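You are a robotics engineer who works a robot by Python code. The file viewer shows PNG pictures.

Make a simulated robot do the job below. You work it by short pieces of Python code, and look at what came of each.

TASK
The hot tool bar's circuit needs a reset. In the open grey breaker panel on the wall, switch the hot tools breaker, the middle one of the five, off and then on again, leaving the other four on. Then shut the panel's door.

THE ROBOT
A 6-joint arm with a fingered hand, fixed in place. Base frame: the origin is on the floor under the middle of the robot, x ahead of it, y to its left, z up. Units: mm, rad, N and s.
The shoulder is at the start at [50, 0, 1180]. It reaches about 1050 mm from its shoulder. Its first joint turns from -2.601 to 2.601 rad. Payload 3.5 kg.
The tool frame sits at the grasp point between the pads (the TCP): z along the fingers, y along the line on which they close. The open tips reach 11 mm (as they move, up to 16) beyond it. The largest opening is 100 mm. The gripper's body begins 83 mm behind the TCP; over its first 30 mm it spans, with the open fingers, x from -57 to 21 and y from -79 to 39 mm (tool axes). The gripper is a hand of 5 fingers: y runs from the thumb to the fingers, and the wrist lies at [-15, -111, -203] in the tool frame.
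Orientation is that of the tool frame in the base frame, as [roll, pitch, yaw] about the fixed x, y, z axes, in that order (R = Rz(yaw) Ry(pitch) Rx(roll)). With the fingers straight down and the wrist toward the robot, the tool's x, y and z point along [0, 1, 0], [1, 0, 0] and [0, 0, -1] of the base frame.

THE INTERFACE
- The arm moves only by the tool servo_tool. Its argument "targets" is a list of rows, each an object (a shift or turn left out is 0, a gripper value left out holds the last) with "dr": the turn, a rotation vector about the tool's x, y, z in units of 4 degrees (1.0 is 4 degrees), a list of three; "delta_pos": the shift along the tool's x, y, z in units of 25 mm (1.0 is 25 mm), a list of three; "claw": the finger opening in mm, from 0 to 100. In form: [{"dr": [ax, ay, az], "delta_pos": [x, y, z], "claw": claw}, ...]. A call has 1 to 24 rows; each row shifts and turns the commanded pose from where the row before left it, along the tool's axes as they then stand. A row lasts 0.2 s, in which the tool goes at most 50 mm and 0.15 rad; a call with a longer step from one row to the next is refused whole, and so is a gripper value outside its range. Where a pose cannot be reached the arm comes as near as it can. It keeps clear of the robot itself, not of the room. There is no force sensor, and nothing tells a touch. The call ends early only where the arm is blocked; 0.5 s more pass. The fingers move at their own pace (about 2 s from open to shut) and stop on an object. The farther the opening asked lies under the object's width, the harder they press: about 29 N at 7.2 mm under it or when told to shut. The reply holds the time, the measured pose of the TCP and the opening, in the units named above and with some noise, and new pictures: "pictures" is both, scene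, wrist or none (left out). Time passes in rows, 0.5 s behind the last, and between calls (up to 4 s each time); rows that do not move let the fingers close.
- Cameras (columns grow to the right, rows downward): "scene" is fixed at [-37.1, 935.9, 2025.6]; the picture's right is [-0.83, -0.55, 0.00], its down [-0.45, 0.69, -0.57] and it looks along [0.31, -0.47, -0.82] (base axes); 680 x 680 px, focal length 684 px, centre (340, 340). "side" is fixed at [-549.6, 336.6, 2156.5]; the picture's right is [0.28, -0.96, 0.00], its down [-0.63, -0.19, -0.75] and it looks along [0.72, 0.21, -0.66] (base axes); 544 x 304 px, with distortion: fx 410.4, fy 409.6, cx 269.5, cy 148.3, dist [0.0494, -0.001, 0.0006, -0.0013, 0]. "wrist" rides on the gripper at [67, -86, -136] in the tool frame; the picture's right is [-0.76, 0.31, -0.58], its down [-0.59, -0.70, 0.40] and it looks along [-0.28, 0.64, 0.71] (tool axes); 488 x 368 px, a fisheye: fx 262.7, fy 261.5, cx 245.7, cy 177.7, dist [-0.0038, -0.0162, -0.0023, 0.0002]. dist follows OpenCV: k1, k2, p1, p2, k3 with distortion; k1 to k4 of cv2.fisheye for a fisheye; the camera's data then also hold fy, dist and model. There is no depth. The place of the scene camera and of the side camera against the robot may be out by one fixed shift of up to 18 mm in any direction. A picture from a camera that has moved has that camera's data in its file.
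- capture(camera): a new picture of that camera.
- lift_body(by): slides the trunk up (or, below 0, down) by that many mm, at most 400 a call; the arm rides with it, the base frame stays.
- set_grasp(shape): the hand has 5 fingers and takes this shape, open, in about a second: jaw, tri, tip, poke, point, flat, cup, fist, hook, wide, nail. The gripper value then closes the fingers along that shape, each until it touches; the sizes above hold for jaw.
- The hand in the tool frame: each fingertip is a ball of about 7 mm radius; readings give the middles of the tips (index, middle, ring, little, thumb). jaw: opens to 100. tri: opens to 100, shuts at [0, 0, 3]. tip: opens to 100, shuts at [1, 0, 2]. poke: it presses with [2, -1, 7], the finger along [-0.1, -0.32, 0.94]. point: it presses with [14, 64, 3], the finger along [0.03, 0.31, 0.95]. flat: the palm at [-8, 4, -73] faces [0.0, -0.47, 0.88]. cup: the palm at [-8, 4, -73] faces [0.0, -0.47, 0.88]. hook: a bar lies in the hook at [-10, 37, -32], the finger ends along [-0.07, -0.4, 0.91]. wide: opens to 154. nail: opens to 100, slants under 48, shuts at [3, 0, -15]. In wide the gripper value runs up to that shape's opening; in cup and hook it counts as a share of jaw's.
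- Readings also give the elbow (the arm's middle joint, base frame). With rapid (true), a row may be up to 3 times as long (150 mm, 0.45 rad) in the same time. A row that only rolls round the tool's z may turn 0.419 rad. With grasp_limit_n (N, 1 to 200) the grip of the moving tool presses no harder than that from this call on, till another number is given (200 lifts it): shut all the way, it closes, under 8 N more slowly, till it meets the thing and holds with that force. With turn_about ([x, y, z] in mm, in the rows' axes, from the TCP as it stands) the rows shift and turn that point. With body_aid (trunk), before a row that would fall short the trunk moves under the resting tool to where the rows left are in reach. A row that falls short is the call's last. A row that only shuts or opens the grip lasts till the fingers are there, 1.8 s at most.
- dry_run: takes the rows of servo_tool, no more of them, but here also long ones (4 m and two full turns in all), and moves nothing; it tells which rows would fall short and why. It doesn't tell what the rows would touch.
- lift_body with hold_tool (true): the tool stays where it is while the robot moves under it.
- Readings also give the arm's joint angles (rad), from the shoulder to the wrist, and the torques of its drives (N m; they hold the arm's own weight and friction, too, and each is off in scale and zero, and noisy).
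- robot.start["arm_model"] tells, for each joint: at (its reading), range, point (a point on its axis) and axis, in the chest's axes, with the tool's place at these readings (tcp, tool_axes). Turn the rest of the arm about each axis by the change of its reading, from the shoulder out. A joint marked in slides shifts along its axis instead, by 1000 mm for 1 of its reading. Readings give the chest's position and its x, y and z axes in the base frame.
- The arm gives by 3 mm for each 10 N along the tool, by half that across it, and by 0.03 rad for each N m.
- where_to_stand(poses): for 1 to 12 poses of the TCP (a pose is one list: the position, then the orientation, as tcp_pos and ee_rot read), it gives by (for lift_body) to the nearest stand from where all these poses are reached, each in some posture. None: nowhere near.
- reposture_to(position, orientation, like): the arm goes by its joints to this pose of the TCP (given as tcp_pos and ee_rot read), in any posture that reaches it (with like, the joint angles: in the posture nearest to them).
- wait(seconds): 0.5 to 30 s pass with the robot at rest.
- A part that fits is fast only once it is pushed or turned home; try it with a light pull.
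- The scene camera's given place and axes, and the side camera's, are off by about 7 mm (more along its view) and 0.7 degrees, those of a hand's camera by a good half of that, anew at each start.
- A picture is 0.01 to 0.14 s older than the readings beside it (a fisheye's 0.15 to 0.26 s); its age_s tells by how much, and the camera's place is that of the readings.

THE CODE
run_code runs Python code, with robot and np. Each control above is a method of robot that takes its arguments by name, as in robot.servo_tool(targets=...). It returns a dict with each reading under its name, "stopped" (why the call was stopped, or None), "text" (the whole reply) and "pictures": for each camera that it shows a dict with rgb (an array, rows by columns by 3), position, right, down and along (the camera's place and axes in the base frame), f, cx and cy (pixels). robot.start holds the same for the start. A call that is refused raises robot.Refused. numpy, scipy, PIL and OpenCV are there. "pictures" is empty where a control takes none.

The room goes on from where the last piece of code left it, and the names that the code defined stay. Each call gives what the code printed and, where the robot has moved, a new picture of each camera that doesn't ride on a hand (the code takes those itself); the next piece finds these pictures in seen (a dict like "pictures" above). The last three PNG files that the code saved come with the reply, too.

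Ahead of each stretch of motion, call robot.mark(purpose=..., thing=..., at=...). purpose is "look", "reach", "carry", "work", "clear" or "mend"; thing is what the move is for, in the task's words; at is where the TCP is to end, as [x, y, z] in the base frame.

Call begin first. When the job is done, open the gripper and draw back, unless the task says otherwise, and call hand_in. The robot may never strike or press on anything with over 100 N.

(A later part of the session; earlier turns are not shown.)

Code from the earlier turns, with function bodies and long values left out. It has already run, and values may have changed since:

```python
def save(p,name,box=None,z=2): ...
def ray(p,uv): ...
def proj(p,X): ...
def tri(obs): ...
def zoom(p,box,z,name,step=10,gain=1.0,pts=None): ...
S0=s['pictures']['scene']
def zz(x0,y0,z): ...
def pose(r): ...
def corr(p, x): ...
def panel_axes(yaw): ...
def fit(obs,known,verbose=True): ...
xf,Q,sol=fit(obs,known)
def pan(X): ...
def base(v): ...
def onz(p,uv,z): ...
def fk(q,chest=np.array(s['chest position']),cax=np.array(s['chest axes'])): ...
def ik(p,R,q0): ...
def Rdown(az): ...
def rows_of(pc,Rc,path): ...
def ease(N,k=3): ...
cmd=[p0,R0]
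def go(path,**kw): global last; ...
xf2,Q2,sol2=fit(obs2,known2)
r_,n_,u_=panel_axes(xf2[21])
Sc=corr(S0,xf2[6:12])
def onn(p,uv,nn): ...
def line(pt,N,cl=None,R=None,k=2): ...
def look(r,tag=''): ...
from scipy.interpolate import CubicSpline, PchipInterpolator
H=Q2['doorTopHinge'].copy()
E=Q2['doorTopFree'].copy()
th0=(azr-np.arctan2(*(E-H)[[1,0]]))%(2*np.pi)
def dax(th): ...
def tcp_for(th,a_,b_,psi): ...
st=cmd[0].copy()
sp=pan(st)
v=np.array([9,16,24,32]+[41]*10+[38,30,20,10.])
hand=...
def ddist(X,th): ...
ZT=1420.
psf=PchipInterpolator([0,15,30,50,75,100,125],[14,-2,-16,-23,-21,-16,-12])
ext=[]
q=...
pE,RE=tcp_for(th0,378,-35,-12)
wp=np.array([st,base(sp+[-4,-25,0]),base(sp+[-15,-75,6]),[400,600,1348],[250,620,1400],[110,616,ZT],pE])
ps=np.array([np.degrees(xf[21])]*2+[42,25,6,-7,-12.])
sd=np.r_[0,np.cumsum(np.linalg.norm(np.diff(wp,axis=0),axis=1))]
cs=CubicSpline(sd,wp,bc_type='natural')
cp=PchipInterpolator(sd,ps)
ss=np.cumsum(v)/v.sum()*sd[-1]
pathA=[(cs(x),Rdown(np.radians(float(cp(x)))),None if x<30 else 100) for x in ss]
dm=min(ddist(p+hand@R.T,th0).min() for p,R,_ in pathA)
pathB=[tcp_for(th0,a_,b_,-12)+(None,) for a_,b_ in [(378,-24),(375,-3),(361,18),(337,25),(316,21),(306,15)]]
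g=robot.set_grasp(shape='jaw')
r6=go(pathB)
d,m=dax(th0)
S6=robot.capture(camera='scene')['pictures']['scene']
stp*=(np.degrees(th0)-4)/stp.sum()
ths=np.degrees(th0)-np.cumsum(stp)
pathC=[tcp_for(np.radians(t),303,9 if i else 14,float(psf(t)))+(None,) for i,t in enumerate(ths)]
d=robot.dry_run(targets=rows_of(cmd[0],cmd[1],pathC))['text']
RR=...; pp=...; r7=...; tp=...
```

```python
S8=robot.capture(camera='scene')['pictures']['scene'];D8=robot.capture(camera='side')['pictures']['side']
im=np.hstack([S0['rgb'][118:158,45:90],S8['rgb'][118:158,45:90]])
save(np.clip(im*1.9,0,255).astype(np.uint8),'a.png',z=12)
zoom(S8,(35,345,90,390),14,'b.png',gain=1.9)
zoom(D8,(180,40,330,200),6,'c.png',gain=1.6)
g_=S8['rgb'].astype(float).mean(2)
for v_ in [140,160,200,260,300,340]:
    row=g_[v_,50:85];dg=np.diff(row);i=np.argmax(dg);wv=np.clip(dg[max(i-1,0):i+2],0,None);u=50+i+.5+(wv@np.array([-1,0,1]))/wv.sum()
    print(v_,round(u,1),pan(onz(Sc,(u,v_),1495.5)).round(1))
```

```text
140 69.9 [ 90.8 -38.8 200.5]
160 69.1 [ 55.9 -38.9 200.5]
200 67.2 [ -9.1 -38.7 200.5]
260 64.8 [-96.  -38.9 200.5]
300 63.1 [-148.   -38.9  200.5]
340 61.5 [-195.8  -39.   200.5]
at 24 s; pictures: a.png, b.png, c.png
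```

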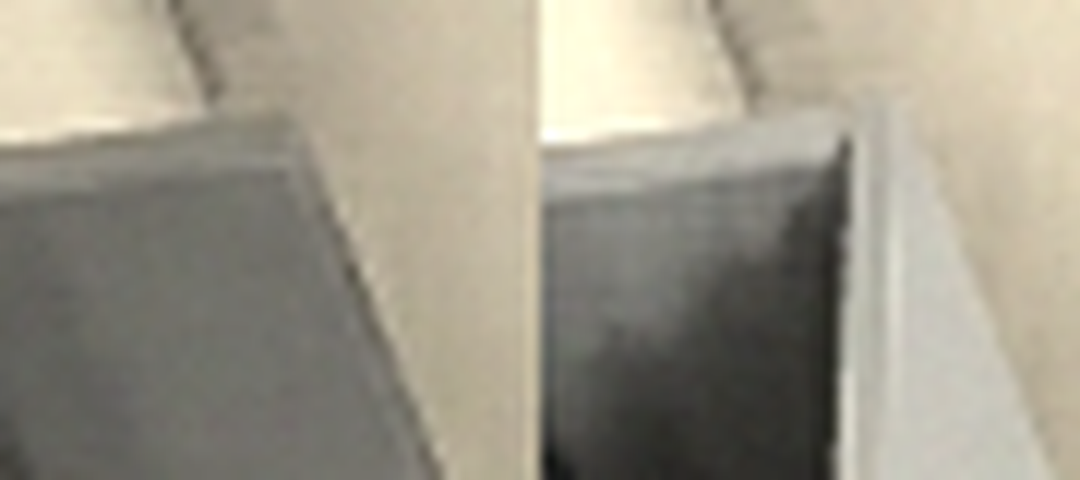

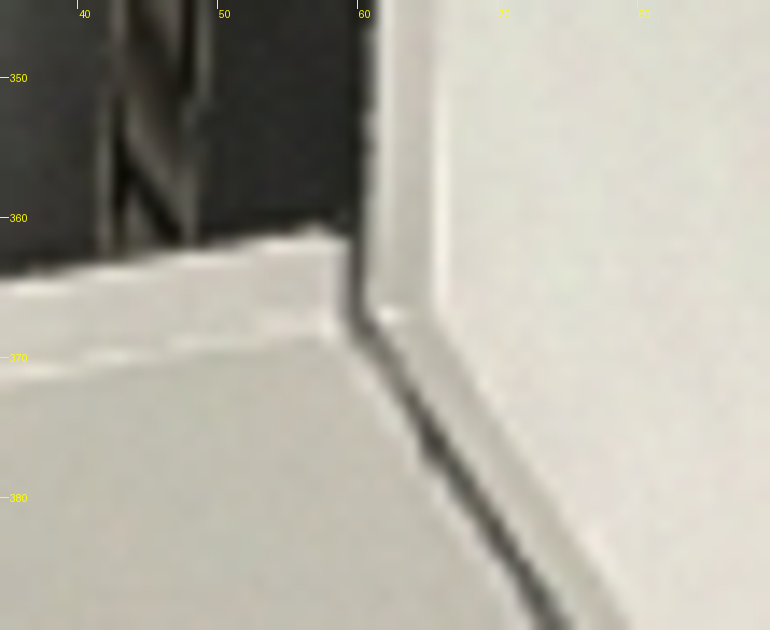

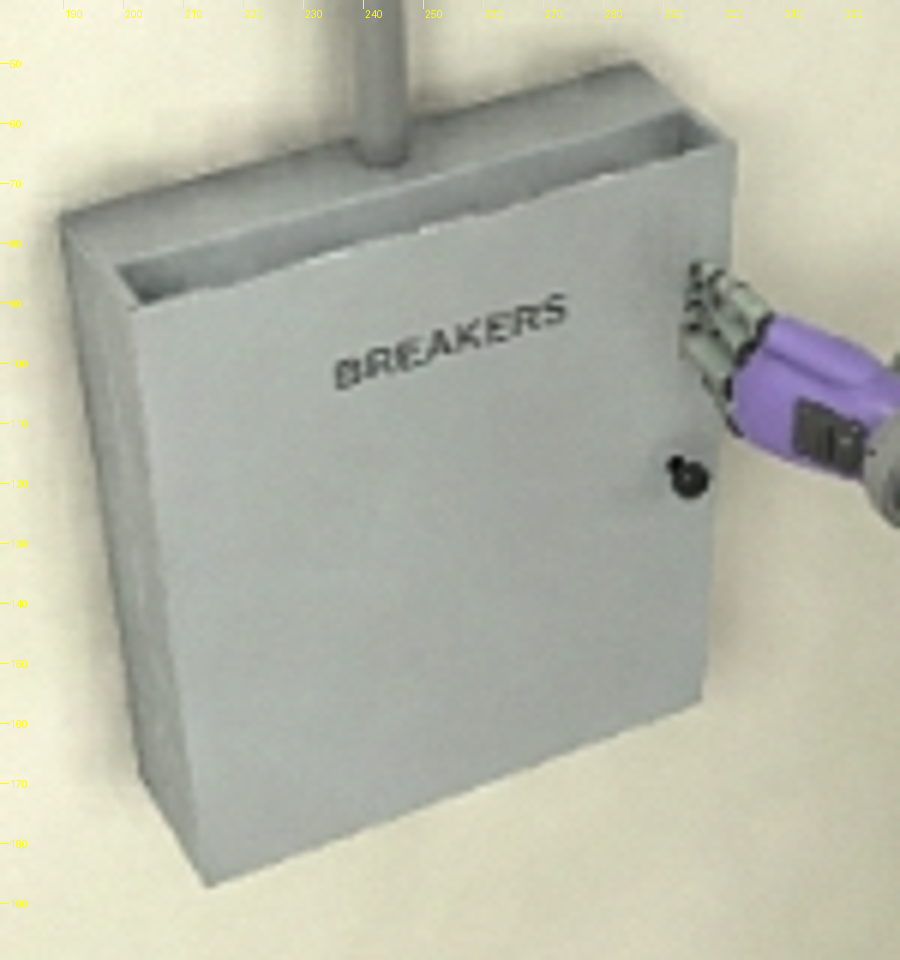

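```python
pF=cmd[0]-n_*85+np.array([0,0,45.])
pathD=line(pF,5)
print(ik(pF,cmd[1],r7['joint angles']).round(3))
d=robot.dry_run(targets=rows_of(cmd[0],cmd[1],pathD))['text'];print(d)
if d.startswith('every row'):
    robot.mark(purpose='clear',thing="panel's door",at=[float(v_) for v_ in pF])
    r9=go(pathD)
    S9=robot.capture(camera='scene')['pictures']['scene']
    g_=S9['rgb'].astype(float).mean(2)
    for v_ in [140,200,260,340]:
        row=g_[v_,50:85];dg=np.diff(row);i=np.argmax(dg);wv=np.clip(dg[max(i-1,0):i+2],0,None);u=50+i+.5+(wv@np.array([-1,0,1]))/wv.sum()
        print(v_,round(u,1),pan(onz(Sc,(u,v_),1495.5)).round(1))
```

```text
[-0.874  2.203  0.     0.029 -0.105 -0.635 -1.486]
every row is in reach
fingertips at the last pose, as now bent (base frame): [[485.0, 512.0, 1461.0], [489.0, 514.0, 1478.0], [486.0, 514.0, 1495.0], [464.0, 507.0, 1511.0], [507.0, 400.0, 1467.0]]
stopped None | panel pos [ 113.5 -196.   172.4] err [-3.5 -2.1  2.4] rot err [-0.03  0.21 -0.05]
clock: 24.9
tcp_pos: [491.6, 459.1, 1467.4]
ee_rot: [-2.925, 1.567, -2.758]
finger_gap: 99.8
shape: jaw
fingertips: [[6.2, 56.0, -0.1], [-10.9, 56.8, 3.5], [-27.8, 56.8, 1.2], [-43.5, 53.6, -21.3], [-0.2, -58.3, 3.1]]
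joint angles: [-0.876, 2.213, 0.0, 0.028, -0.106, -0.648, -1.484]
joint torques: [0.57, 13.14, -1.82, 16.99, -0.05, 1.3, 0.2]
elbow: [257.5, 251.2, 1422.8]
joints allow a turn about the tool's z of: [0.349, -2.269]
trunk travel left (down, up): [-675.0, 35.0]
chest position: [0.8, 1.7, 1179.8]
chest axes: [[1.0, 0.0, 0.0], [0.0, 1.0, -0.0015], [0.0, 0.0015, 1.0]]
140 69.9 [ 90.8 -38.8 200.5]
200 67.2 [ -9.1 -38.7 200.5]
260 64.8 [-96.  -38.9 200.5]
340 61.5 [-195.8  -39.   200.5]
at 25 s; pictures: scene, side
```

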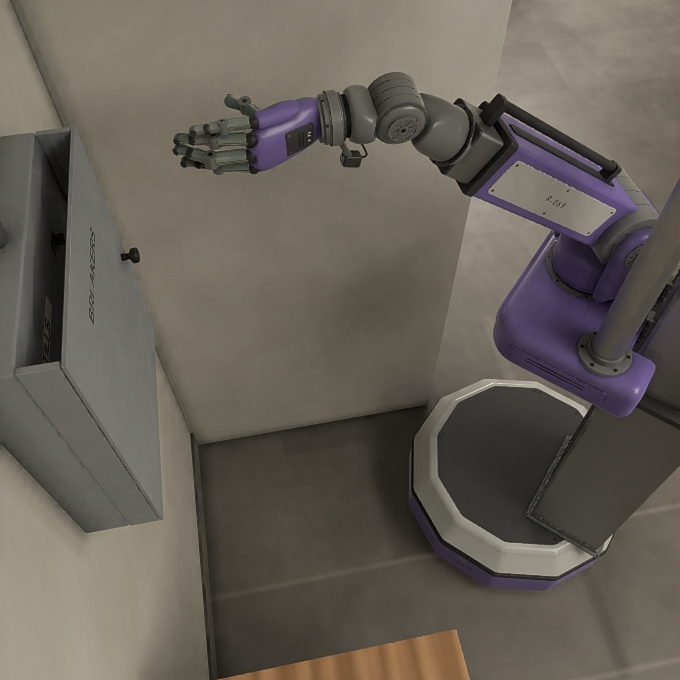

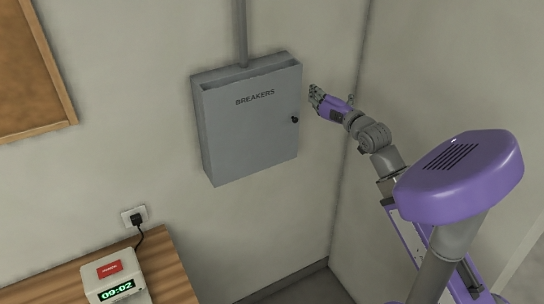

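Request:
hand_in()

```text
Handed in.
```

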